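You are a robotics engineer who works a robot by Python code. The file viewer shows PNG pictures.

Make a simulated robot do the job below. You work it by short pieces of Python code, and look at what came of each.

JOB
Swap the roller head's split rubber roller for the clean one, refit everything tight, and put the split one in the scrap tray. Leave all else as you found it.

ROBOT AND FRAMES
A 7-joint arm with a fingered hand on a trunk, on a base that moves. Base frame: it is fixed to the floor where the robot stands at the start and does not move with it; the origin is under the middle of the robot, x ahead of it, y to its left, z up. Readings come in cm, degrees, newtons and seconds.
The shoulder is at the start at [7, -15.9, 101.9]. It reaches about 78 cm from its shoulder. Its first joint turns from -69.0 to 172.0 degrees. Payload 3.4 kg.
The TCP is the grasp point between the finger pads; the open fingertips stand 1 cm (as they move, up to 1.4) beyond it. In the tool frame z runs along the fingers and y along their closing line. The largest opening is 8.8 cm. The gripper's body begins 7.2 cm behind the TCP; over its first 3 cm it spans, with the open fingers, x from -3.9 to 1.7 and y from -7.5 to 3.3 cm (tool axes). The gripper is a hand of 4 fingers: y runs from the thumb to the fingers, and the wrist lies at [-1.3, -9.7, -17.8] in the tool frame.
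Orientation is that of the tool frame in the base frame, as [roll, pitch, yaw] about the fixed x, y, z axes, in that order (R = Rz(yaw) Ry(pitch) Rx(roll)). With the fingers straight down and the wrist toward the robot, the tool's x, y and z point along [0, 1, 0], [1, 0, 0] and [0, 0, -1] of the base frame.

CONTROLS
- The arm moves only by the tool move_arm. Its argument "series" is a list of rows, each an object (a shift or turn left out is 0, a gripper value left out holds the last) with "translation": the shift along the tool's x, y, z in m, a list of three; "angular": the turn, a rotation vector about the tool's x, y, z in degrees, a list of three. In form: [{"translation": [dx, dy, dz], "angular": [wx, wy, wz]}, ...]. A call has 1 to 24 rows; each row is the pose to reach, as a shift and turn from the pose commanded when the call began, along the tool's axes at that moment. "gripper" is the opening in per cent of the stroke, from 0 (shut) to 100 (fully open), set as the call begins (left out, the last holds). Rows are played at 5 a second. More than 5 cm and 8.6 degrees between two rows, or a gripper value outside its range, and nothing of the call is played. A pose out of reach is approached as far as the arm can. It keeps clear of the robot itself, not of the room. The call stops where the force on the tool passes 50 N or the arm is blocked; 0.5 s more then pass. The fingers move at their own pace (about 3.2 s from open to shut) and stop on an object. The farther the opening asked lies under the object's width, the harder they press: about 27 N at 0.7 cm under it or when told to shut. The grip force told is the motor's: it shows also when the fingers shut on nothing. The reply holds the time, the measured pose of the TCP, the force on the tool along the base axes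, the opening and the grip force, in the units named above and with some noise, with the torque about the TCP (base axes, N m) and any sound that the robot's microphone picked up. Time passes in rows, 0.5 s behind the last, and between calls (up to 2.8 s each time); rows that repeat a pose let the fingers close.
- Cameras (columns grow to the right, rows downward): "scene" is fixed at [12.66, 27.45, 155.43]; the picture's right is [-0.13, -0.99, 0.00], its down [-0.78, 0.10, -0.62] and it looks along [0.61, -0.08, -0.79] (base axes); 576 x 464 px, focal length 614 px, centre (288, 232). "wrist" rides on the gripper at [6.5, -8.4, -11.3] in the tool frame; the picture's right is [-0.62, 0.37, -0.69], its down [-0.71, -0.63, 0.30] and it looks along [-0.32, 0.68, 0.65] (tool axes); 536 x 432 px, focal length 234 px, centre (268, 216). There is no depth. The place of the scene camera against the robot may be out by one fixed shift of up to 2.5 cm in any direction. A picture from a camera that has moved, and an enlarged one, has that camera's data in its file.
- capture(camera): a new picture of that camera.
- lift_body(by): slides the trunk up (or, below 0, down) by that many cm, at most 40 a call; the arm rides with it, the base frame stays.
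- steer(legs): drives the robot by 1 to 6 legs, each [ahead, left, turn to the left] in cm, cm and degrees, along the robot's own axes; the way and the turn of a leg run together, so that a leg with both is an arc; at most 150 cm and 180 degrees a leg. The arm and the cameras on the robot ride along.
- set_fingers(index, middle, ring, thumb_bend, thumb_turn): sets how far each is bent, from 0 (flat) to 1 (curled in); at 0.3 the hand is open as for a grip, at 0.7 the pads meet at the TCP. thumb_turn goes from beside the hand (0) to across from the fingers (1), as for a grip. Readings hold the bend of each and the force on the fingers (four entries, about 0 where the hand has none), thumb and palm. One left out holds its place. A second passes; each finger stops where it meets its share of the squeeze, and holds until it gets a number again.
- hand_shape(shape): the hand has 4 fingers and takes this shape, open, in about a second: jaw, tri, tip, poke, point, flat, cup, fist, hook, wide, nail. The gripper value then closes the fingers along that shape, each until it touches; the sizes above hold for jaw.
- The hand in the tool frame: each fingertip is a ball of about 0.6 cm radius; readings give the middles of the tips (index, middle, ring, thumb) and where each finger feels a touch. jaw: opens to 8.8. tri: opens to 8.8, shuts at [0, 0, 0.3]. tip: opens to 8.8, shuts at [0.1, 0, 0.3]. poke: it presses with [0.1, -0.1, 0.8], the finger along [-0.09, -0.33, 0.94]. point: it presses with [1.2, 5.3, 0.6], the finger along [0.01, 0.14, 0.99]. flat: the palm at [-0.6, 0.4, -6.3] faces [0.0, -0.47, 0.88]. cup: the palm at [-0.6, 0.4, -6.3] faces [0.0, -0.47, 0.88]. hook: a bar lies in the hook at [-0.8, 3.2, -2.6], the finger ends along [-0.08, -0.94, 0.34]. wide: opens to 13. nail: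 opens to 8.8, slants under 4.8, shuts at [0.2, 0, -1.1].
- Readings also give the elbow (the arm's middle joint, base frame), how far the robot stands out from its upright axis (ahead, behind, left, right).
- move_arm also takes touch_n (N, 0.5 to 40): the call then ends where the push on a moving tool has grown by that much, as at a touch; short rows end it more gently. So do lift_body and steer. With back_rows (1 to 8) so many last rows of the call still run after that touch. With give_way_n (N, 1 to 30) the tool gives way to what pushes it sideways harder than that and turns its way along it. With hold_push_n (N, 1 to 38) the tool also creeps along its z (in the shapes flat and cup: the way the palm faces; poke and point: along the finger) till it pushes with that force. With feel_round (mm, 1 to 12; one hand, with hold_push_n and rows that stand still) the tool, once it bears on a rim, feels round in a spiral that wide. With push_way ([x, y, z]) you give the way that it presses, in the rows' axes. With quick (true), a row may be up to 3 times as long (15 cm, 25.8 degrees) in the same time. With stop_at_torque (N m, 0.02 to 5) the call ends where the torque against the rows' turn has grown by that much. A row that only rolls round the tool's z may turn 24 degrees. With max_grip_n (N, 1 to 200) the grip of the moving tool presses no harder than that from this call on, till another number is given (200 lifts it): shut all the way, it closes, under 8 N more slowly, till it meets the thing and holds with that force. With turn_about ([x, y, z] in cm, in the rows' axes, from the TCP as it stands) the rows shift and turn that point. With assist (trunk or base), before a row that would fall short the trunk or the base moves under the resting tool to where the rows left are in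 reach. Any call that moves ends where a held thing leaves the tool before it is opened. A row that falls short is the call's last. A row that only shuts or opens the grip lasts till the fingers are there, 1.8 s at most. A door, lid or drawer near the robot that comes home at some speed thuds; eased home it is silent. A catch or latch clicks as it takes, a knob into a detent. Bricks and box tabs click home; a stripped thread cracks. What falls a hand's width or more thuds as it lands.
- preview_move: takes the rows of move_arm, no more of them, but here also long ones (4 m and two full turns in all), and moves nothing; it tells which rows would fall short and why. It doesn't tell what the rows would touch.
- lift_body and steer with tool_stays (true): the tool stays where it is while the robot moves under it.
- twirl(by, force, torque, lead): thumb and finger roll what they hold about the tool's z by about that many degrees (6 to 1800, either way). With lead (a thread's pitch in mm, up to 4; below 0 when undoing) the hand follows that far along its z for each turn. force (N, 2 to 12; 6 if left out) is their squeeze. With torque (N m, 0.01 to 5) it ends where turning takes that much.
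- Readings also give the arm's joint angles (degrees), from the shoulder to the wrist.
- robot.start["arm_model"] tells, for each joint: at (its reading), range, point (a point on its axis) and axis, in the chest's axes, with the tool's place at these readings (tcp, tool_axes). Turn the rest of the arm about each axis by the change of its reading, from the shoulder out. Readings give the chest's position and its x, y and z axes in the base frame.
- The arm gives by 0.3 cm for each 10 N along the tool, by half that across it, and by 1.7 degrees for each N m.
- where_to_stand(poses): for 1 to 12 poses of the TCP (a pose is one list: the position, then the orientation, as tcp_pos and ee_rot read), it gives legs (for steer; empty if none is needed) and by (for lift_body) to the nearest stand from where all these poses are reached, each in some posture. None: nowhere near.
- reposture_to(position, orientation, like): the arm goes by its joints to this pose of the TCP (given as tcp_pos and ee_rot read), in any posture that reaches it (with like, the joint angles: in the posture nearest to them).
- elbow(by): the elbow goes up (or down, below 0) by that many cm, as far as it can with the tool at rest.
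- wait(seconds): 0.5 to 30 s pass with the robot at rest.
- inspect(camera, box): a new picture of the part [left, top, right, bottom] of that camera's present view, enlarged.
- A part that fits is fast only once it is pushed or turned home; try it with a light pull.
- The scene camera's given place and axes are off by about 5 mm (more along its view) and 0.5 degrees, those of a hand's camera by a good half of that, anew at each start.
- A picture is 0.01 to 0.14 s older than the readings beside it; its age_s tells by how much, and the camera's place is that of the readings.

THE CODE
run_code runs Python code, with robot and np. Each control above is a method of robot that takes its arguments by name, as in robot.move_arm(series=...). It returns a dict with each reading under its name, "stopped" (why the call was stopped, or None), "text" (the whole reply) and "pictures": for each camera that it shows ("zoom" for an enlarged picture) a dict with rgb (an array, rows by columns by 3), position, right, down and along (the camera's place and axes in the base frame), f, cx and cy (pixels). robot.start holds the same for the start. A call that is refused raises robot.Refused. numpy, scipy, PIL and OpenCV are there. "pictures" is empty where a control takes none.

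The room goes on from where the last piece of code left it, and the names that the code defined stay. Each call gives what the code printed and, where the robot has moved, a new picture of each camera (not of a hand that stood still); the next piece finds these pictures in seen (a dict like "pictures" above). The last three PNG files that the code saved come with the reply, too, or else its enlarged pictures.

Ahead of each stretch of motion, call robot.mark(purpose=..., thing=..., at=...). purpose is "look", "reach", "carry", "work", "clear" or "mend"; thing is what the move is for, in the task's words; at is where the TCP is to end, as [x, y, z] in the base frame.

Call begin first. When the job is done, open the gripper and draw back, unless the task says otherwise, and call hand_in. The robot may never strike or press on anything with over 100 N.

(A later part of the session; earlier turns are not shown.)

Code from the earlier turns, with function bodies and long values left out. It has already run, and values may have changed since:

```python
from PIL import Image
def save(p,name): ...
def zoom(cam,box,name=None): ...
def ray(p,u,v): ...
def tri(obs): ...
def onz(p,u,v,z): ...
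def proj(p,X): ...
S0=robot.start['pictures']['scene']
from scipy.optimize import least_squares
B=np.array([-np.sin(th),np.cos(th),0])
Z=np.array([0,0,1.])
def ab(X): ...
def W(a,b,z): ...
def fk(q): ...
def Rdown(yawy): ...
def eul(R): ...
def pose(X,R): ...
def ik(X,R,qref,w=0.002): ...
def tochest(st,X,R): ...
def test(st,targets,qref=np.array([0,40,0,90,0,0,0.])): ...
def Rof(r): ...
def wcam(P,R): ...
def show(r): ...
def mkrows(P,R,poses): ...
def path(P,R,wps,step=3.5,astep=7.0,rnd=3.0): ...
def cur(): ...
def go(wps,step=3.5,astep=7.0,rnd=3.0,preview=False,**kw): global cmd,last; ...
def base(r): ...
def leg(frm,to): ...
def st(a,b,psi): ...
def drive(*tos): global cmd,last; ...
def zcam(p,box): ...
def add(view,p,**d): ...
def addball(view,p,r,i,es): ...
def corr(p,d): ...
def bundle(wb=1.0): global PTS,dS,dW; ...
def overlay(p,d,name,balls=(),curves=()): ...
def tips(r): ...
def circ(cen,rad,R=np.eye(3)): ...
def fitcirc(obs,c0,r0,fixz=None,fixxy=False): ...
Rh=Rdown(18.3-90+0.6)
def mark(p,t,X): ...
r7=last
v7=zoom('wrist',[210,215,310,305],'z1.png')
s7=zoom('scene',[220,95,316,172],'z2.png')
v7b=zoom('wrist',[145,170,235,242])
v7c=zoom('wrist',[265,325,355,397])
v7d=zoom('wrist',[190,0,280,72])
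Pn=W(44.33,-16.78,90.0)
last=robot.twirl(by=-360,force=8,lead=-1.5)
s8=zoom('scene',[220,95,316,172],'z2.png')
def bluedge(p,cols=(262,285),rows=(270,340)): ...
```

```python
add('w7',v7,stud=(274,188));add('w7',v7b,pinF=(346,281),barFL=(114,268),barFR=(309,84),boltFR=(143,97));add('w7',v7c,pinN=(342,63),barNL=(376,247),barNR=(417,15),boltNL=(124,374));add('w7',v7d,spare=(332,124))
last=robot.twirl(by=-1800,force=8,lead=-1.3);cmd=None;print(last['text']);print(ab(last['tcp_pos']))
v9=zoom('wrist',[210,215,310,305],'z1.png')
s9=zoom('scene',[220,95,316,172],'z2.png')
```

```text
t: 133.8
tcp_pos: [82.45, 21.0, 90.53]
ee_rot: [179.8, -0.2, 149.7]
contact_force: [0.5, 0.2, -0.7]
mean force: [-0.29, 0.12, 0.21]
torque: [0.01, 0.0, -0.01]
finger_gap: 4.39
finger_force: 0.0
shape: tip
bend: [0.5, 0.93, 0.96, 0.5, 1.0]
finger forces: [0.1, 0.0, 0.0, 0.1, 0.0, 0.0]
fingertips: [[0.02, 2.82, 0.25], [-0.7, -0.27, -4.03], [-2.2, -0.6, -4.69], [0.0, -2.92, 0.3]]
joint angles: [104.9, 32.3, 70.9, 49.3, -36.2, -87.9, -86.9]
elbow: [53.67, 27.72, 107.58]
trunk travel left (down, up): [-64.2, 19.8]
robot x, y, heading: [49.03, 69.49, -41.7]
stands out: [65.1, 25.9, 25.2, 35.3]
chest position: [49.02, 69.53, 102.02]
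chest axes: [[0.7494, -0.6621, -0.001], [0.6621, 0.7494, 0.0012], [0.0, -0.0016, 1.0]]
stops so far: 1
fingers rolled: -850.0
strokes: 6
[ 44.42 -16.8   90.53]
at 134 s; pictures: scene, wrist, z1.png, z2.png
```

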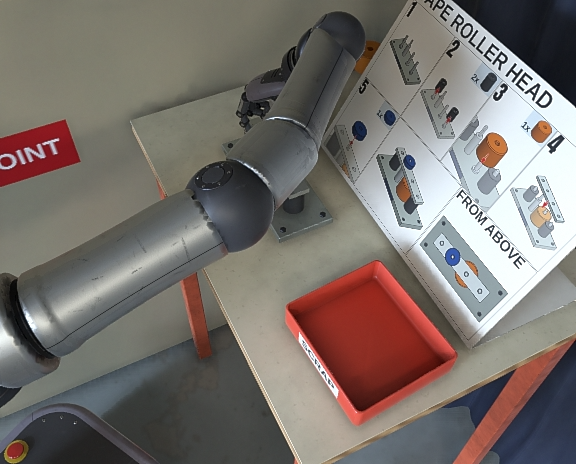

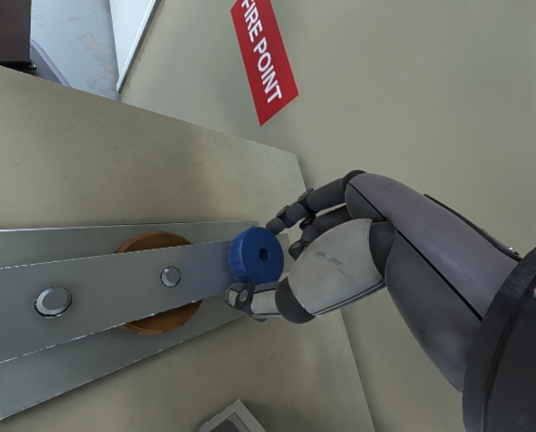

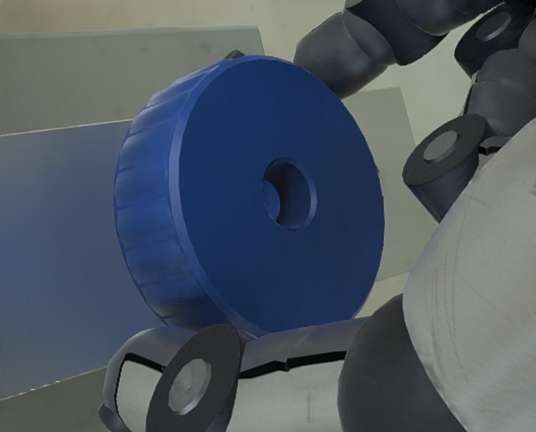

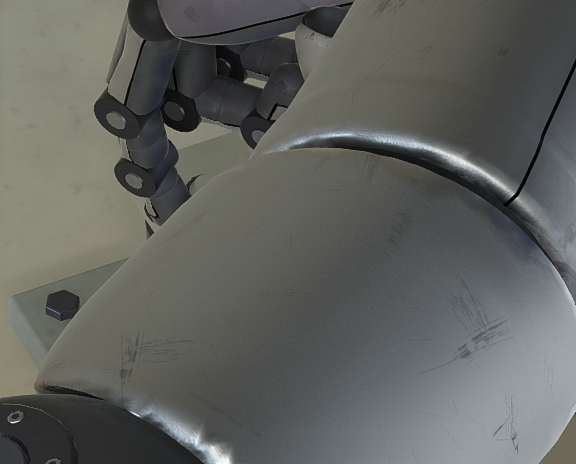

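```python
r9=last;W9=seen['wrist']
v9b=zoom('wrist',[15,262,105,334],'z1.png');v9c=zoom('wrist',[105,225,245,338],'z2.png')
print({k:v for k,v in last.items() if k not in('text','pictures')}.keys())
d=np.abs(seen['scene']['rgb'].astype(int)-S0['rgb'].astype(int)).astype(np.uint8);Image.fromarray(d).save('z3.png')
```

```text
dict_keys(['stopped', 't', 'tcp_pos', 'ee_rot', 'contact_force', 'mean force', 'torque', 'finger_gap', 'finger_force', 'shape', 'bend', 'finger forces', 'fingertips', 'joint angles', 'elbow', 'trunk travel left (down, up)', 'robot x, y, heading', 'stands out', 'chest position', 'chest axes', 'stops so far', 'fingers rolled', 'strokes'])
at 134 s; pictures: z1.png, z2.png, z3.png
```

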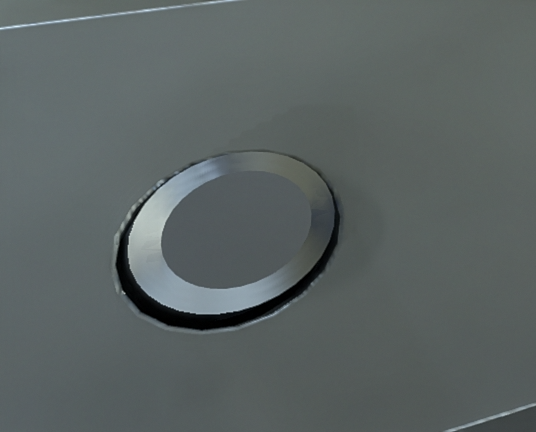

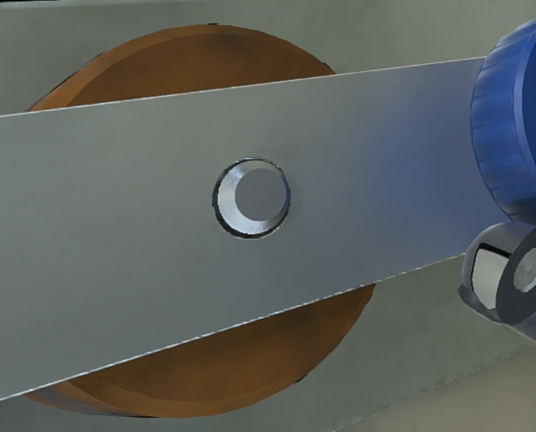

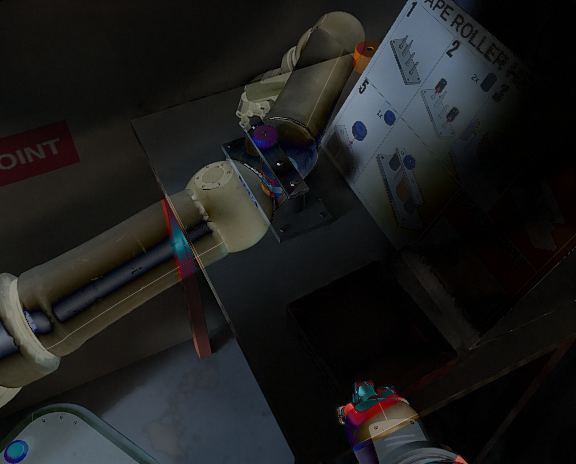

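```python
add('w9',v9b,pinN=(237,229));add('w9',v9c,pinR=(261,194))
bundle(0.01);bundle(1.0)
q=corr(v9c,dW)
print('hole',fitcirc([(v9b,dW,[(114,265),(250,150),(340,220),(205,331),(135,310),(315,163)])],PTS['pinN'],0.55,fixz=PTS['barNL'][2]))
print('pin',fitcirc([(v9b,dW,[(128,255),(335,215),(205,314),(150,298),(300,277)])],PTS['pinN'],0.5,fixz=PTS['barNL'][2]-0.05))
print('tip',fitcirc([(v9b,dW,[(162,243),(255,170),(311,215),(218,288)])],PTS['pinN'],0.3,fixz=PTS['pinN'][2]))
```

```text
dS [ 0.08 -0.28  1.44 -0.03  0.49 -0.28] dW [ 0.08  0.02  0.01 -0.26 -0.01  0.08] rms 1.3680415784316882 balls [-0.47 -0.17  0.15 -0.38 -0.1   0.13 -0.39 -0.23 -0.09  0.06  0.22  0.07 -0.21 -0.5  -0.4 ]
barFL [ 50.   -15.14  89.17] [0.04 0.04 0.31]
barFR [ 50.02 -18.32  89.15] [0.05 0.05 0.31]
barNL [ 33.04 -15.33  89.18] [0.06 0.04 0.31]
barNR [ 33.11 -18.52  89.17] [0.06 0.05 0.31]
boltFL [ 51.11 -13.42  84.14] [0.05 0.05 0.31]
boltFR [ 51.16 -20.01  84.14] [0.05 0.06 0.31]
boltNL [ 31.53 -13.65  84.14] [0.05 0.05 0.31]
boltNR [ 31.6  -20.23  84.14] [0.07 0.06 0.31]
pinF [ 48.33 -16.73  89.34] [0.04 0.04 0.31]
pinN [ 34.77 -16.87  89.35] [0.05 0.04 0.31]
pinR [ 39.45 -16.82  89.33] [0.05 0.04 0.31]
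spare [ 61.11 -45.54  86.68] [0.12 0.15 0.33]
stud [ 44.35 -16.75  90.99] [0.04 0.04 0.31]
dS [ 0.01 -0.56  1.1  -0.07  0.53 -0.25] dW [ 0.26 -0.09 -0.2  -0.27  0.04  0.1 ] rms 1.3756465961397155 balls [-0.27  0.    0.34 -0.25  0.03  0.28 -0.48 -0.25 -0.06  0.12  0.32  0.25 -0.05 -0.27 -0.19]
barFL [ 50.   -15.15  89.51] [0.04 0.04 0.1 ]
barFR [ 50.02 -18.33  89.49] [0.05 0.05 0.11]
barNL [ 33.05 -15.33  89.52] [0.06 0.04 0.1 ]
barNR [ 33.11 -18.52  89.51] [0.06 0.05 0.1 ]
boltFL [ 51.11 -13.44  84.48] [0.05 0.05 0.11]
boltFR [ 51.16 -20.02  84.48] [0.05 0.06 0.11]
boltNL [ 31.54 -13.65  84.48] [0.05 0.05 0.11]
boltNR [ 31.6  -20.23  84.48] [0.07 0.06 0.11]
pinF [ 48.33 -16.74  89.68] [0.04 0.04 0.1 ]
pinN [ 34.78 -16.87  89.69] [0.05 0.04 0.1 ]
pinR [ 39.45 -16.83  89.67] [0.05 0.04 0.1 ]
spare [ 61.09 -45.56  87.02] [0.12 0.15 0.15]
stud [ 44.36 -16.76  91.33] [0.04 0.04 0.1 ]
hole (array([ 34.75, -16.9 ,  89.69]), np.float64(0.557), 0.017)
pin (array([ 34.76, -16.85,  89.69]), np.float64(0.505), 0.008)
tip (array([ 34.76, -16.85,  89.69]), np.float64(0.359), 0.001)
at 134 s; pictures: none, as the robot has not moved
```

```python
_ls=least_squares
def least_squares(f,x0,**k):
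    if len(x0)>30: x0=np.array(x0);x0[:12]=[0.18,0.48,2.07,0.1,0.45,-0.23,-0.5,0.35,0.51,-0.23,0.05,0]
    return _ls(f,x0,**k)
bundle(1.0)
Pn=np.r_[PTS['stud'][:2],90.53]
mark('work','blue thumb nut of the roller head',Pn+1.4*Z)
rows=mkrows(*cur(),[(Pn,Rdown(59.7-131*s)) for s in (0.08,0.24,0.41,0.58,0.75,0.91,1)])
print(robot.preview_move(series=rows)['text'])
go([(Pn,Rh)],astep=8.3)
print(last['joint angles'])
last=robot.twirl(by=-1800,force=8,lead=-1.3);cmd=None;print(last['text']);print(ab(last['tcp_pos']))
v10=zoom('wrist',[210,215,310,305],'z1.png')
s10=zoom('scene',[220,95,316,172],'z2.png')
```

```text
dS [ 0.2   0.31  2.12  0.01  0.43 -0.29] dW [-0.48  0.3   0.55 -0.25 -0.04  0.05] rms 1.3576363293243854 balls [-0.08 -0.1  -0.09 -0.01  0.01  0.01  0.03  0.07  0.09  0.1   0.07  0.02  0.01 -0.02 -0.05]
barFL [ 49.99 -15.14  88.31] [0.04 0.04 0.07]
barFR [ 50.02 -18.32  88.29] [0.05 0.05 0.07]
barNL [ 33.03 -15.33  88.32] [0.06 0.04 0.07]
barNR [ 33.1  -18.53  88.32] [0.06 0.05 0.07]
boltFL [ 51.11 -13.42  83.29] [0.05 0.05 0.08]
boltFR [ 51.16 -20.    83.29] [0.05 0.06 0.08]
boltNL [ 31.52 -13.65  83.28] [0.05 0.05 0.07]
boltNR [ 31.59 -20.23  83.28] [0.07 0.05 0.08]
pinF [ 48.33 -16.73  88.49] [0.04 0.04 0.07]
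pinN [ 34.76 -16.88  88.49] [0.05 0.03 0.07]
pinR [ 39.44 -16.83  88.48] [0.04 0.04 0.07]
spare [ 61.13 -45.52  85.83] [0.12 0.15 0.12]
stud [ 44.34 -16.75  90.14] [0.04 0.04 0.07]
every row is in reach
fingertips at the last pose, as now bent (base frame): [[83.2, 18.3, 90.2], [81.5, 21.0, 94.5], [80.1, 20.9, 95.2], [81.4, 23.7, 90.2]]
t 137.9 ab [ 44.27 -16.74  90.51] rot [179.9, -0.3, 19.0] F [-0.8, 0.0, 0.6] T [0.01, -0.01, 0.02] gap 4.4 ff 0.0 [0.0, 0.0, 0.1, 0.0, 0.1, 0.0] stopped None
[144.7, 14.5, 22.2, 97.9, -76.3, -44.5, 89.5]
t: 161.6
tcp_pos: [82.26, 20.88, 91.06]
ee_rot: [-179.9, -0.2, 148.8]
contact_force: [0.1, 0.5, 0.1]
torque: [-0.01, 0.0, -0.01]
finger_gap: 3.28
finger_force: 7.9
shape: tip
bend: [0.54, 1.0, 1.0, 0.56, 1.0]
finger forces: [7.2, 0.1, 0.0, 0.1, 7.1, 0.0]
fingertips: [[0.0, 2.32, 0.24], [-0.72, -0.17, -4.9], [-2.07, -0.42, -5.47], [-0.03, -2.23, 0.13]]
touch: [[0.03, 1.85, 0.25], -, -, [0.02, -1.79, 0.23]]
joint angles: [105.6, 32.7, 71.2, 50.0, -36.7, -87.9, -85.5]
elbow: [53.5, 27.51, 107.62]
trunk travel left (down, up): [-64.2, 19.8]
robot x, y, heading: [49.03, 69.49, -41.7]
stands out: [64.9, 25.9, 25.2, 35.5]
chest position: [48.99, 69.53, 102.0]
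chest axes: [[0.7494, -0.6621, -0.0011], [0.6621, 0.7494, 0.0012], [0.0, -0.0016, 1.0]]
stops so far: 1
fingers rolled: -310.0
strokes: 3
stopped: it has come off its thread and is still held
[ 44.2  -16.85  91.06]
at 162 s; pictures: scene, wrist, z1.png, z2.png
```

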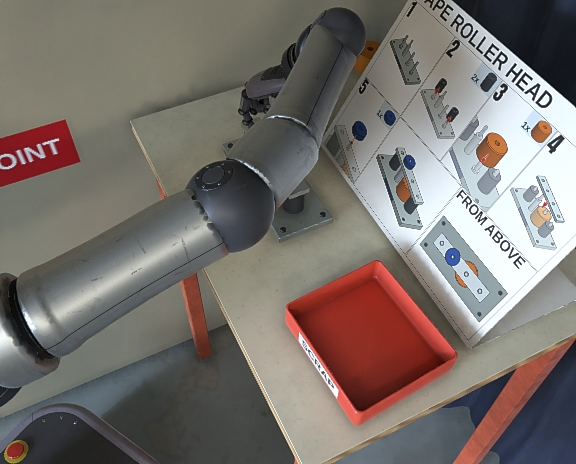

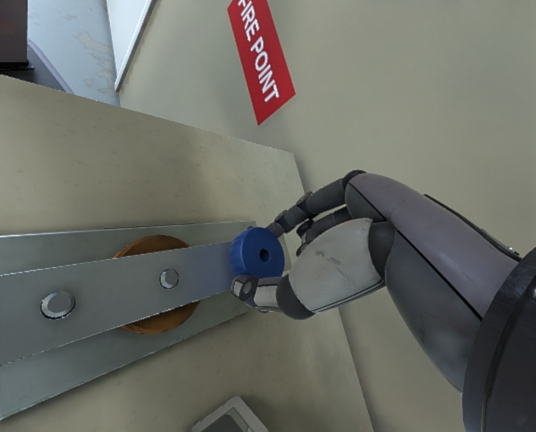

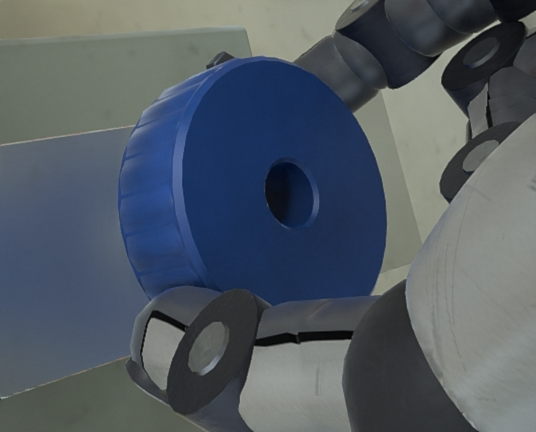

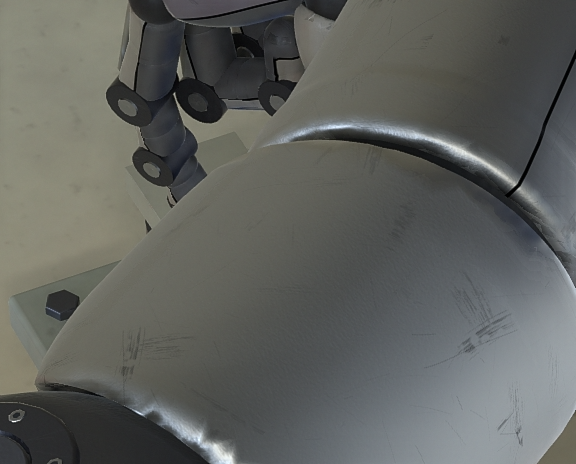

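```python
r10=last
Pnd=W(26,-9,83.6)
mark('carry','blue thumb nut',Pnd)
P,R=cur()
go([(P+2.2*Z,R)],step=0.8,touch_n=5)
if not last['stopped']:
    go([(W(37,-10,93.5),Rdown(-5)),(Pnd+6*Z,Rdown(-55)),(Pnd+1.4*Z,Rh)],astep=8.3)
    print(last['touch'],last['joint angles'])
v11=zoom('wrist',[210,215,310,305],'z1.png')
```

```text
t 163.2 ab [ 44.25 -16.69  93.36] rot [-179.9, -0.2, 148.8] F [0.8, 0.2, -0.8] T [0.01, -0.01, -0.01] gap 2.71 ff 27.1 [24.7, 0.1, 0.0, 0.0, 24.7, 0.1] stopped None
t 167.2 ab [25.95 -8.84 85.21] rot [180.0, 0.1, 18.9] F [1.4, -0.6, -0.6] T [-0.02, -0.01, 0.02] gap 2.7 ff 26.9 [24.7, 0.0, 0.1, 0.0, 24.7, 0.1] stopped None
[[0.01, 1.9, 0.3], None, None, [0.03, -1.9, 0.29]] [145.4, 83.4, 35.2, 137.6, -123.0, -81.7, 84.9]
at 167 s; pictures: scene, wrist, z1.png
```

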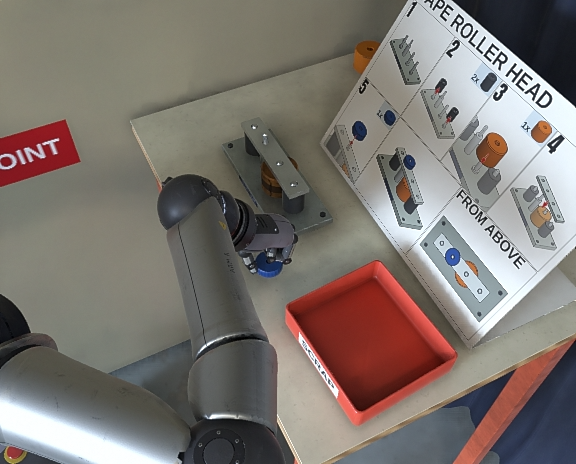

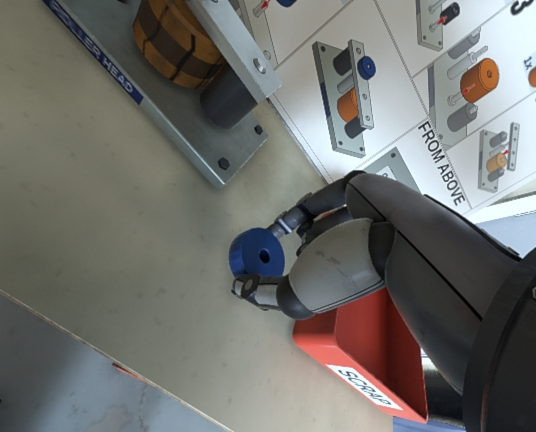

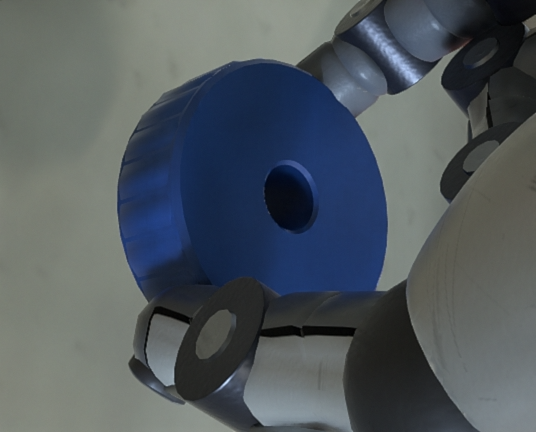

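```python
P,R=cur()
go([(np.r_[P[:2],82.8],R)],step=0.2,touch_n=2.5)
print(last['text'])
r12=last
s12=zoom('scene',[225,105,321,182],'z1.png')
v12=zoom('wrist',[210,215,310,305],'z2.png')
v12b=zoom('wrist',[125,0,300,140],'z3.png')
```

```text
t 169.9 ab [25.98 -8.87 83.56] rot [180.0, 0.1, 19.0] F [0.0, 0.3, -0.1] T [-0.01, -0.02, -0.02] gap 2.63 ff 26.6 [25.2, 0.0, 0.1, 0.0, 25.1, 0.1] stopped stopped in row 11: the force on the tool changed by as much as was asked; the commanded pose now lies on the row's line, as far along as the tool got
t: 169.9
tcp_pos: [62.45, 22.74, 83.56]
ee_rot: [180.0, 0.1, 19.0]
contact_force: [0.0, 0.3, -0.1]
torque: [-0.01, -0.02, -0.02]
finger_gap: 2.63
finger_force: 26.6
shape: tip
bend: [0.56, 1.0, 1.0, 0.57, 1.0]
finger forces: [25.2, 0.0, 0.1, 0.0, 25.1, 0.1]
fingertips: [[-0.05, 2.08, 0.25], [-0.72, -0.17, -4.9], [-2.07, -0.42, -5.47], [-0.08, -2.24, 0.28]]
touch: [[0.01, 1.9, 0.25], -, -, [-0.08, -1.9, 0.26]]
joint angles: [143.5, 83.0, 33.6, 137.6, -125.7, -79.8, 86.5]
elbow: [29.02, 29.3, 104.64]
joints allow a turn about the tool's z of: [210.0, -240.0]
trunk travel left (down, up): [-64.3, 19.7]
robot x, y, heading: [49.03, 69.49, -41.7]
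stands out: [45.3, 25.9, 25.2, 50.4]
chest position: [48.89, 69.71, 101.95]
chest axes: [[0.7494, -0.6621, -0.0001], [0.6621, 0.7494, 0.0015], [-0.0009, -0.0012, 1.0]]
stops so far: 1
stopped in row 11: the force on the tool changed by as much as was asked; the commanded pose now lies on the row's line, as far along as the tool got
at 170 s; pictures: scene, wrist, z1.png, z2.png, z3.png
```

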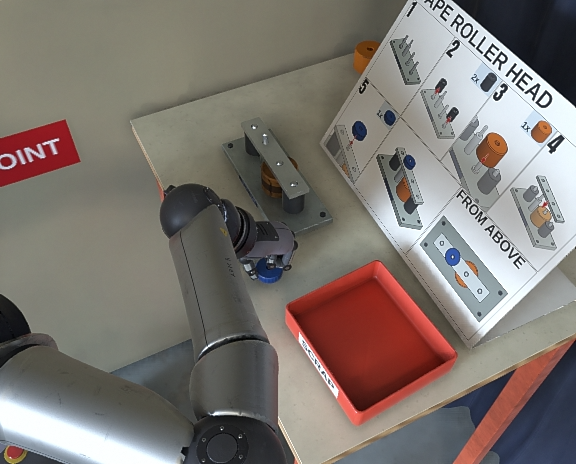

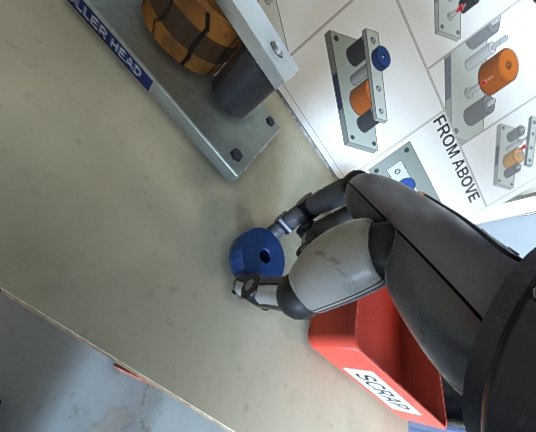

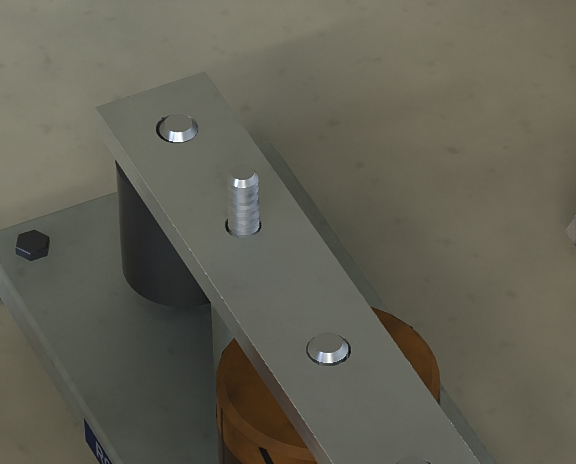

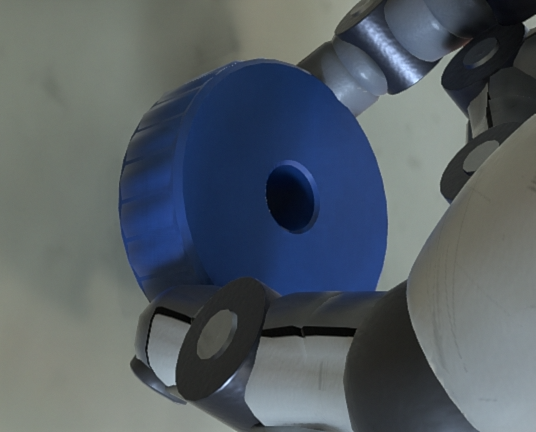

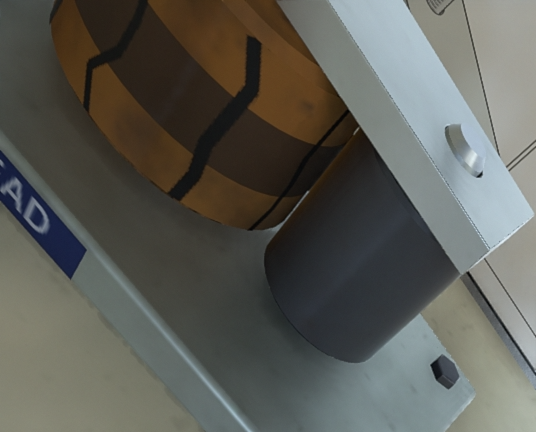

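```python
Pnd=np.array(r12['tcp_pos'])
def grip(g,n=1,**kw):
    global last
    last=robot.move_arm(series=[{}]*n,gripper=g,**kw);show(last);print(last['fingertips'],last.get('touch'));return last
mark('clear','blue thumb nut',Pnd+4*Z)
grip(58)
v13=zoom('wrist',[210,215,310,305],'z3.png')
def axis(a,z): return W(a,-16.83+(a-39.44)*0.0113,z)
Pb=axis(42.7,88.25)
mark('reach','top bar of the roller head',Pb)
go([(Pnd+9*Z,Rh),(Pb+4.5*Z,Rh)])
last=robot.hand_shape(shape='tri');print(last['fingertips'])
go([(Pb+0.15*Z,Rh)],step=1.2,gripper=55)
print(last['fingertips'])
r14=last
v14=zoom('wrist',[200,205,320,320],'z1.png')
s14=zoom('scene',[220,105,316,182],'z2.png')
```

```text
t 171.6 ab [25.98 -8.87 83.57] rot [180.0, 0.1, 19.0] F [0.6, -0.3, -0.5] T [-0.06, -0.01, 0.01] gap 4.97 ff 0.0 [0.1, 0.0, 0.0, 0.0, 0.1, 0.0] stopped None
[[-0.04, 3.08, 0.25], [-0.71, -0.35, -3.97], [-2.07, -0.68, -4.67], [0.05, -3.29, 0.18]] None
t 174.1 ab [ 42.68 -16.83  92.86] rot [-179.9, -0.2, 18.9] F [-0.7, 0.5, 0.6] T [-0.01, 0.01, 0.04] gap 4.97 ff 0.2 [0.1, 0.0, 0.1, 0.0, 0.1, 0.0] stopped None
[[0.74, 4.96, 0.2], [-0.84, 4.5, 0.42], [-2.07, -0.68, -4.67], [0.04, -5.01, 0.09]]
t 176.5 ab [ 42.73 -16.89  88.42] rot [-179.9, -0.2, 18.9] F [-0.2, -0.1, 0.0] T [-0.04, 0.0, -0.02] gap 4.73 ff 0.1 [0.0, 0.1, 0.0, 0.1, 0.1, 0.1] stopped None
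[[0.73, 3.05, 0.35], [-0.71, 2.99, 0.28], [-2.05, -0.62, -4.64], [-0.03, -3.04, 0.31]]
at 177 s; pictures: scene, wrist, z3.png, z1.png, z2.png
```

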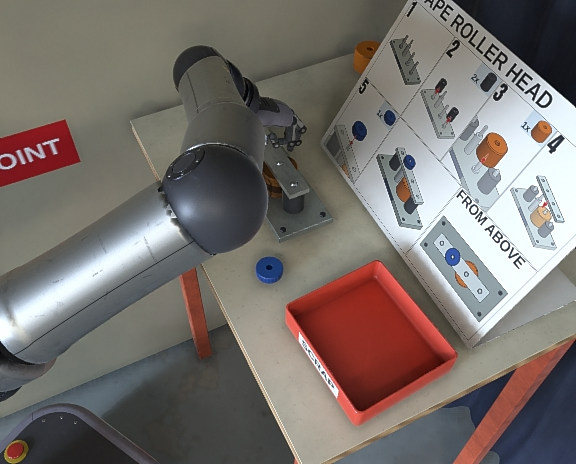

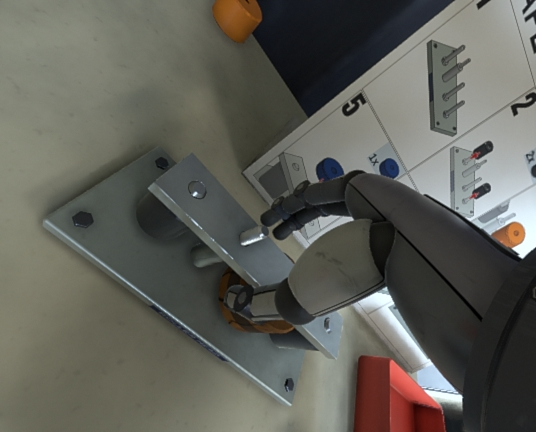

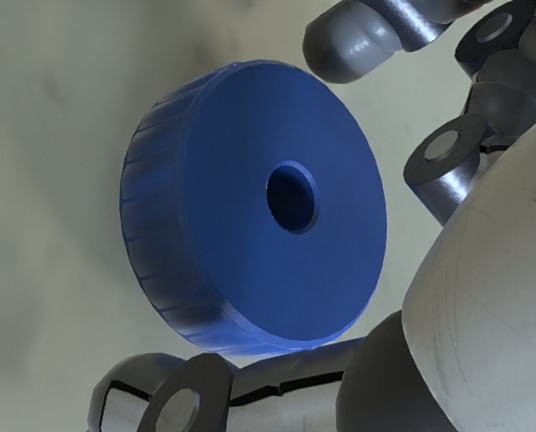

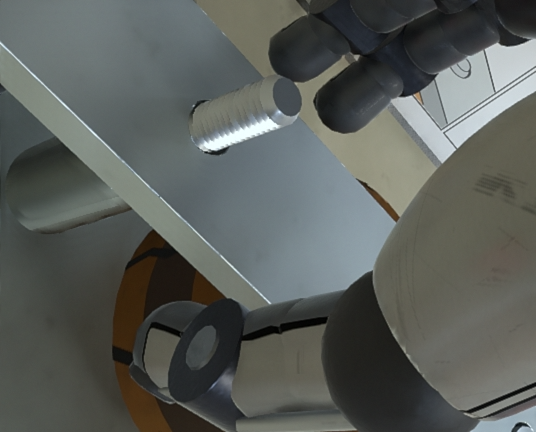

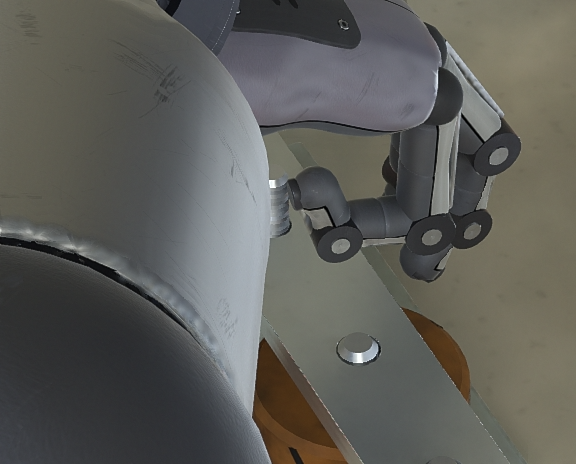

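```python
P,R=cur()
go([(P-0.22*Z+0.04*B,R)],gripper=0,max_grip_n=16)
print(last['fingertips'],last.get('touch'))
r15=last
BX1=[135,140,225,212];BX2=[275,300,365,372]
v15a=zoom('wrist',BX1,'z1.png');v15b=zoom('wrist',BX2,'z2.png');v15=zoom('wrist',[200,205,320,320],'z3.png')
```

```text
t 177.5 ab [ 42.69 -16.79  88.37] rot [-179.9, -0.2, 18.9] F [0.6, -0.6, 0.1] T [-0.02, -0.02, -0.01] gap 2.91 ff 3.4 [1.3, 1.2, 0.0, 0.1, 1.1, 0.0] stopped None
[[0.74, 2.1, 0.4], [-0.68, 1.94, 0.37], [-2.05, -0.62, -4.64], [-0.01, -2.24, 0.28]] [[0.69, 1.73, 0.45], [-0.71, 1.61, 0.39], None, [-0.01, -1.57, 0.22]]
at 177 s; pictures: scene, wrist, z1.png, z2.png, z3.png
```

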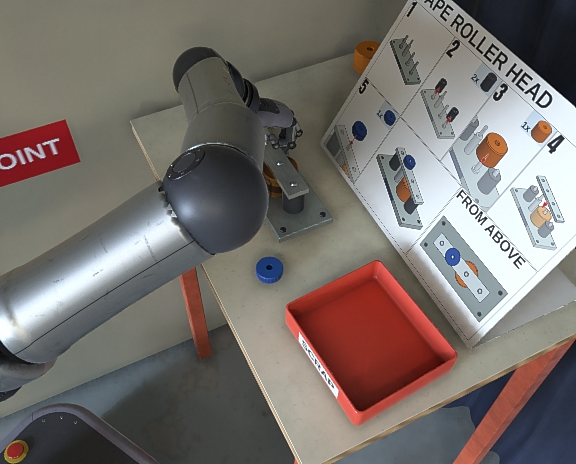

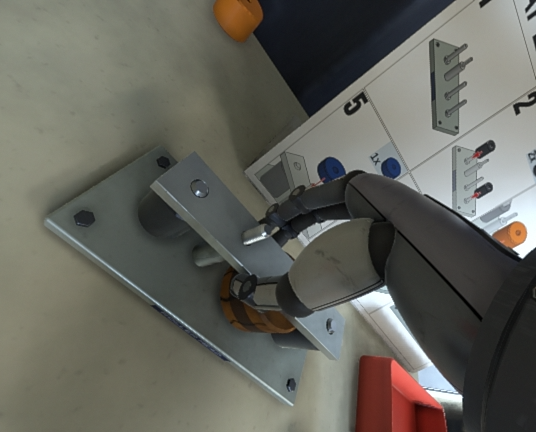

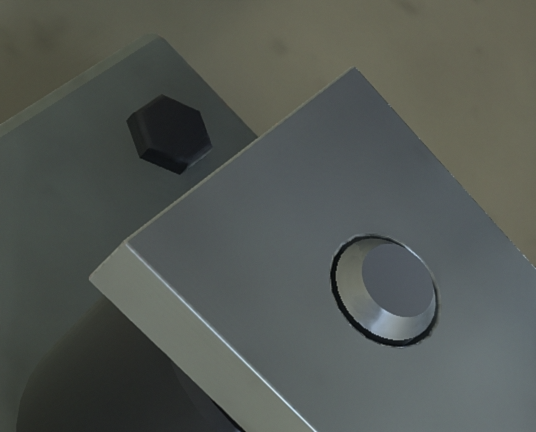

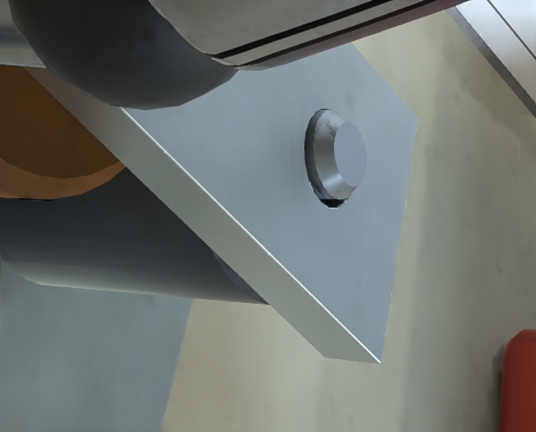

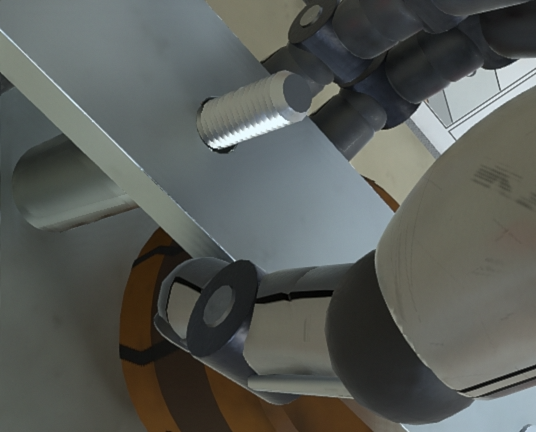

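```python
Pbd=W(42.7,-6.6,82.75)
mark('carry','top bar of the roller head',Pbd)
grip(0,2)
r16=last
v16a=zoom('wrist',BX1);v16b=zoom('wrist',BX2)
Pbg,Rbg=cur()
go([(Pbg+3.6*Z,Rbg)],step=0.45,touch_n=12)
print(last['fingertips'],last.get('touch'))
v17a=zoom('wrist',BX1,'z1.png');v17b=zoom('wrist',BX2,'z2.png')
Image.fromarray(np.hstack([v16a['rgb'],v16b['rgb']])).save('z3.png')
```

```text
t 178.5 ab [ 42.71 -16.8   88.35] rot [-179.9, -0.2, 18.9] F [1.1, -1.2, 0.3] T [0.0, 0.01, 0.01] gap 2.52 ff 16.1 [8.3, 7.5, 0.0, 0.0, 15.4, 0.1] stopped None
[[0.84, 1.91, 0.42], [-0.82, 1.91, 0.25], [-1.99, -0.61, -5.1], [0.01, -2.07, 0.1]] [[0.78, 1.57, 0.33], [-0.82, 1.52, 0.26], None, [-0.01, -1.6, 0.18]]
t 181.0 ab [ 42.75 -16.88  91.85] rot [-179.9, -0.3, 18.9] F [-0.1, -0.2, -1.1] T [-0.05, -0.01, -0.01] gap 2.45 ff 15.8 [8.1, 7.4, 0.0, 0.0, 15.3, 0.1] stopped None
[[0.84, 1.91, 0.42], [-0.75, 1.91, 0.27], [-2.17, -0.35, -5.49], [0.01, -2.07, 0.1]] [[0.78, 1.53, 0.26], [-0.66, 1.57, 0.31], None, [0.0, -1.73, 0.24]]
at 181 s; pictures: scene, wrist, z1.png, z2.png, z3.png
```

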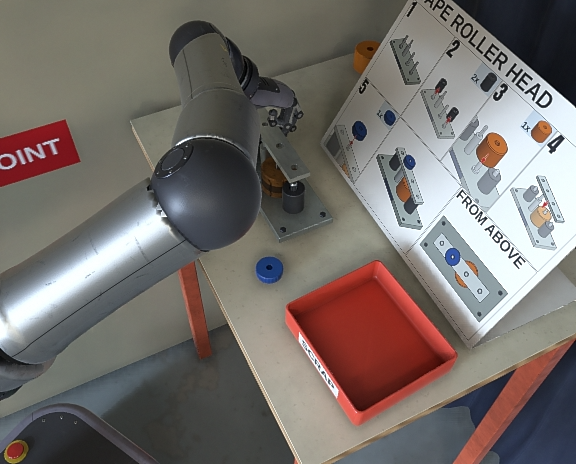

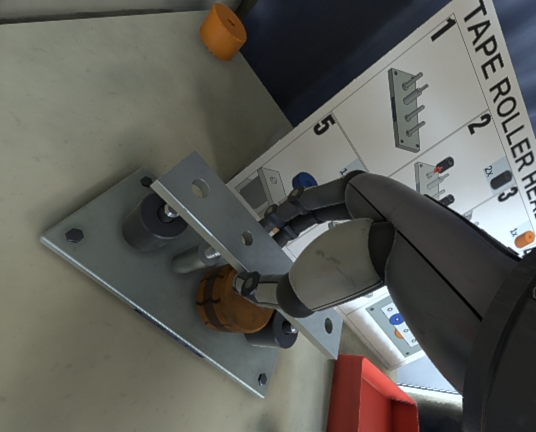

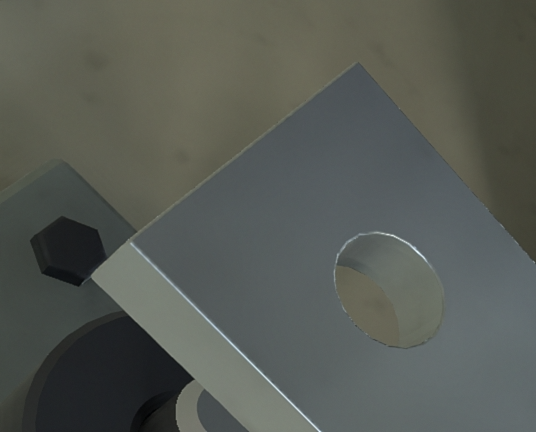

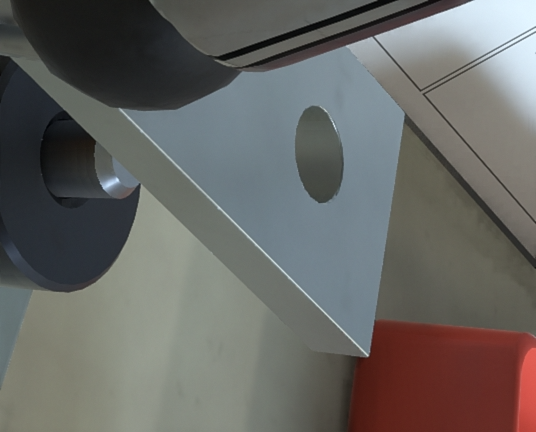

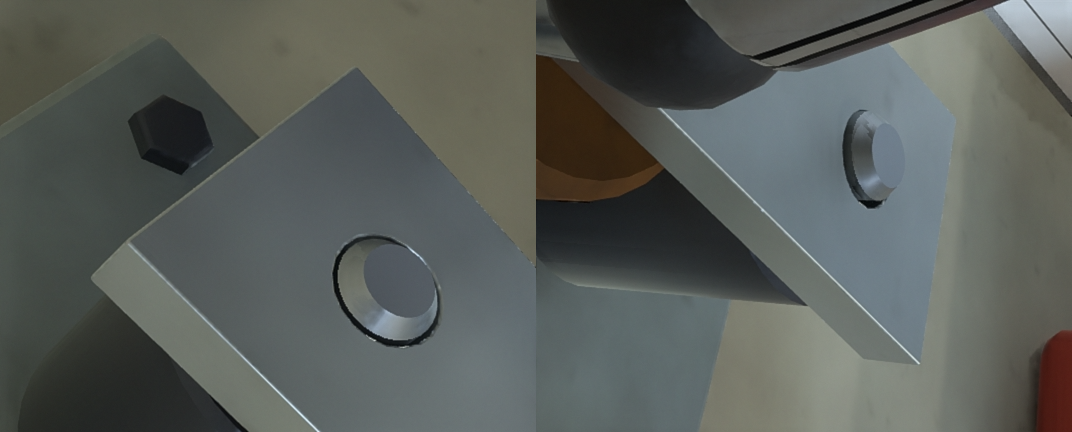

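```python
P,R=cur()
Rbl=Rh
go([(np.r_[Pbd[:2],92.3],Rbl),(Pbd+1.1*Z,Rbl)],step=2.8,rnd=3)
go([(Pbd-0.6*Z,Rbl)],step=0.17,touch_n=3)
print(last['fingertips'],last.get('touch'))
r18=last
v18a=zoom('wrist',BX1,'z1.png');v18b=zoom('wrist',BX2,'z2.png')
```

```text
t 183.0 ab [42.66 -6.77 83.84] rot [-179.9, -0.2, 18.9] F [0.2, 0.9, -1.1] T [-0.02, 0.02, 0.01] gap 2.54 ff 15.8 [9.1, 6.5, 0.1, 0.0, 15.6, 0.0] stopped None
t 185.3 ab [42.7  -6.75 83.04] rot [-179.9, -0.2, 18.9] F [-0.1, -0.2, -0.7] T [0.0, 0.02, -0.01] gap 2.52 ff 16.0 [9.4, 6.7, 0.0, 0.1, 16.2, 0.0] stopped stopped in row 9: the force on the tool changed by as much as was asked; the commanded pose now lies on the row's line, as far along as the tool got
[[0.88, 1.8, 0.33], [-0.75, 1.91, 0.27], [-2.17, -0.35, -5.49], [0.16, -2.14, 0.16]] [[0.81, 1.52, 0.22], [-0.7, 1.53, 0.29], None, [0.1, -1.67, 0.3]]
at 185 s; pictures: scene, wrist, z1.png, z2.png
```

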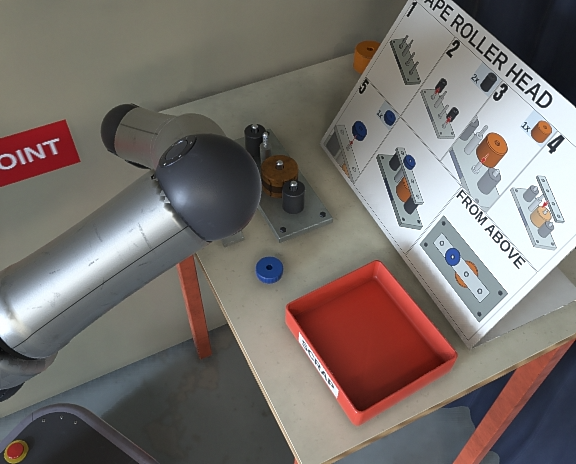

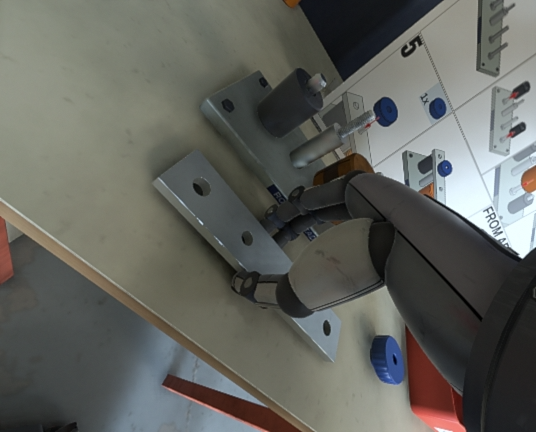

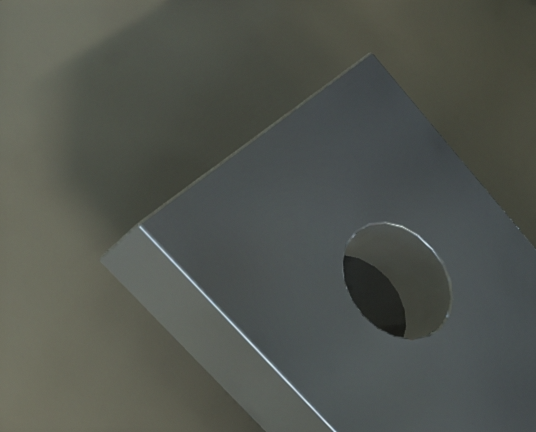

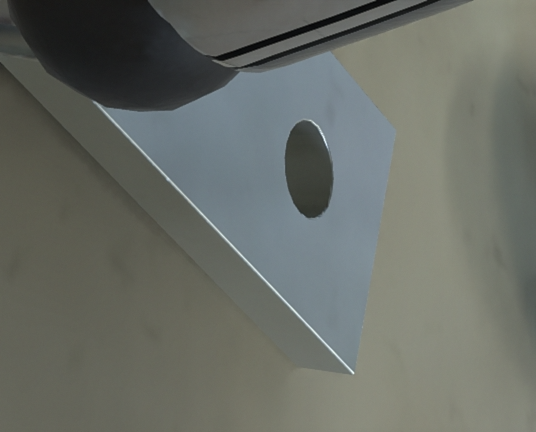

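```python
Pbd=np.array(r18['tcp_pos'])
mark('clear','top bar of the roller head',Pbd+5*Z)
grip(52)
r19=last
v19a=zoom('wrist',BX1);v19b=zoom('wrist',BX2)
Image.fromarray(np.hstack([v19a['rgb'],v19b['rgb']])).save('z3.png')
Pr=np.r_[PTS['pinR'][:2],86.3]
mark('reach','split rubber roller',Pr)
go([(np.r_[Pbd[:2],92],Rh),(np.r_[Pr[:2],92],Rh)],step=3,gripper=85)
print(last['fingertips'])
v20=zoom('wrist',[190,215,320,330],'z1.png')
s20=zoom('scene',[225,115,321,192],'z2.png')
```

```text
t 186.6 ab [42.7  -6.74 83.07] rot [-179.9, -0.2, 18.9] F [0.9, 0.6, -0.1] T [0.0, -0.05, 0.02] gap 4.56 ff 0.1 [0.1, 0.1, 0.1, 0.0, 0.0, 0.0] stopped None
[[0.81, 2.77, 0.34], [-0.62, 2.94, 0.27], [-2.07, -0.52, -4.83], [-0.05, -3.0, 0.36]] None
t 188.7 ab [ 39.41 -16.82  91.88] rot [179.9, 0.2, 18.9] F [1.0, 0.8, 0.0] T [0.03, 0.03, 0.03] gap 7.54 ff 0.0 [0.0, 0.1, 0.0, 0.0, 0.1, 0.0] stopped None
[[0.85, 4.29, 0.35], [-0.73, 4.29, 0.28], [-2.13, -0.61, -4.73], [-0.02, -4.34, 0.31]]
at 189 s; pictures: scene, wrist, z3.png, z1.png, z2.png
```

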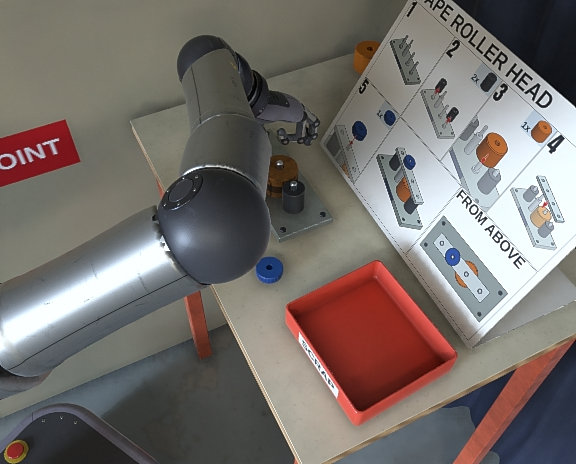

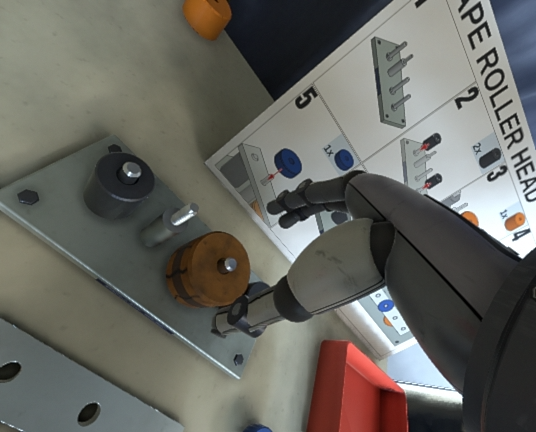

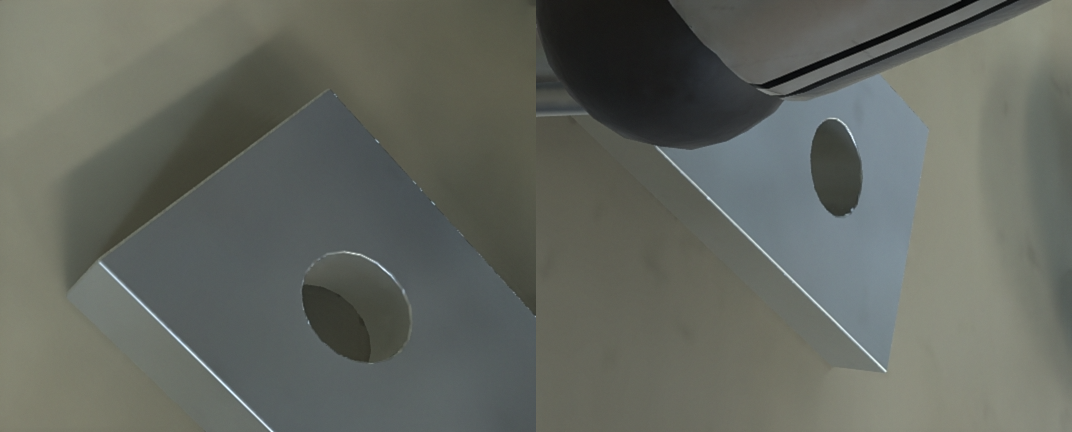

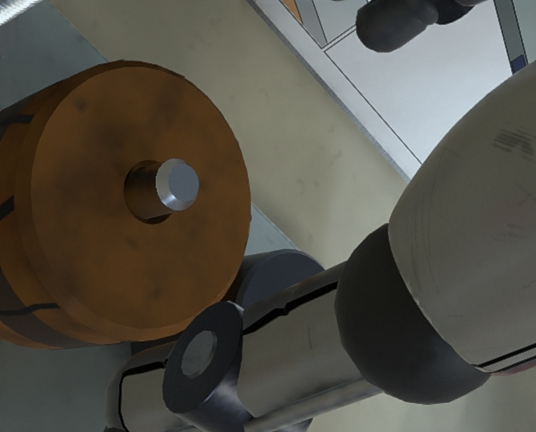

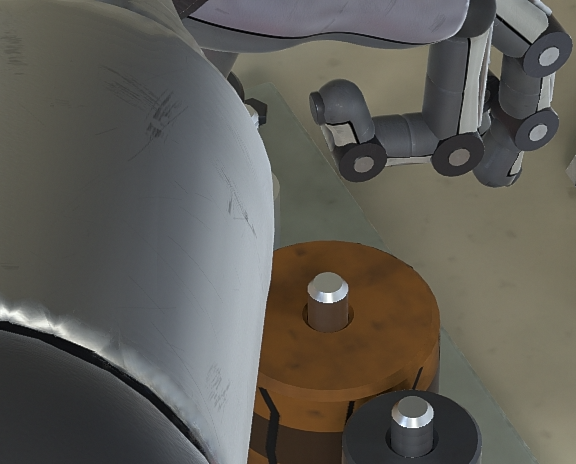

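```python
r20=last
print('top',fitcirc([(s20,dS,[(328,240),(434,310),(328,391),(400,368)]),(v20,dW,[(31,190),(135,63),(250,205),(140,328)])],PTS['pinR']-Z,2.5))
print('bore',fitcirc([(s20,dS,[(303,314),(353,314),(328,332)]),(v20,dW,[(124,192),(148,161),(150,224)])],PTS['pinR']-Z,0.6))
Pr[2]=86.4
go([(Pr,Rh)],step=1.8)
grip(0,3,max_grip_n=14)
r21=last
BX3=[205,205,325,302]
v21=zoom('wrist',BX3,'z1.png')
Pt=W(10.5,-15,85.3)
mark('carry','split rubber roller',Pt)
go([(Pr+6.3*Z,Rh)],step=0.6,touch_n=10)
v22=zoom('wrist',BX3,'z2.png')
go([(np.r_[Pt[:2],93],Rh),(Pt+Z,Rh)],preview=True)
```

```text
top (array([ 39.5 , -16.92,  87.35]), np.float64(2.613), 0.056)
bore (array([ 39.49, -16.88,  87.37]), np.float64(0.628), 0.01)
t 190.1 ab [ 39.49 -16.84  86.48] rot [179.8, 0.2, 18.9] F [-0.2, 0.5, -1.0] T [-0.02, 0.0, 0.01] gap 7.54 ff 0.1 [0.0, 0.0, 0.0, 0.0, 0.0, 0.1] stopped None
t 192.5 ab [ 39.67 -16.97  86.32] rot [179.8, 0.2, 18.9] F [1.2, -1.6, 0.4] T [-0.02, 0.01, 0.05] gap 4.9 ff 13.8 [6.7, 6.9, 0.0, 0.1, 12.4, 0.0] stopped None
[[0.76, 3.01, 0.33], [-0.73, 3.11, 0.25], [-2.13, -0.6, -5.28], [0.06, -3.21, 0.3]] [[0.57, 2.66, 0.29], [-0.68, 2.62, 0.32], None, [-0.02, -2.74, 0.3]]
t 195.8 ab [ 39.52 -16.77  92.55] rot [179.8, 0.2, 18.9] F [-0.2, -0.1, -1.7] T [0.01, 0.03, -0.03] gap 4.88 ff 13.9 [6.2, 6.7, 0.0, 0.0, 12.7, 0.0] stopped None
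12 every row is in reach
fingertips at the last pose, as now bent (base frame): [[51.4, 9.5, 86.0], [50.0, 9.0, 86.0], [47.6, 11.8, 91.8], [48.7, 15.1, 86.1]]
at 196 s; pictures: scene, wrist, z1.png, z2.png
```

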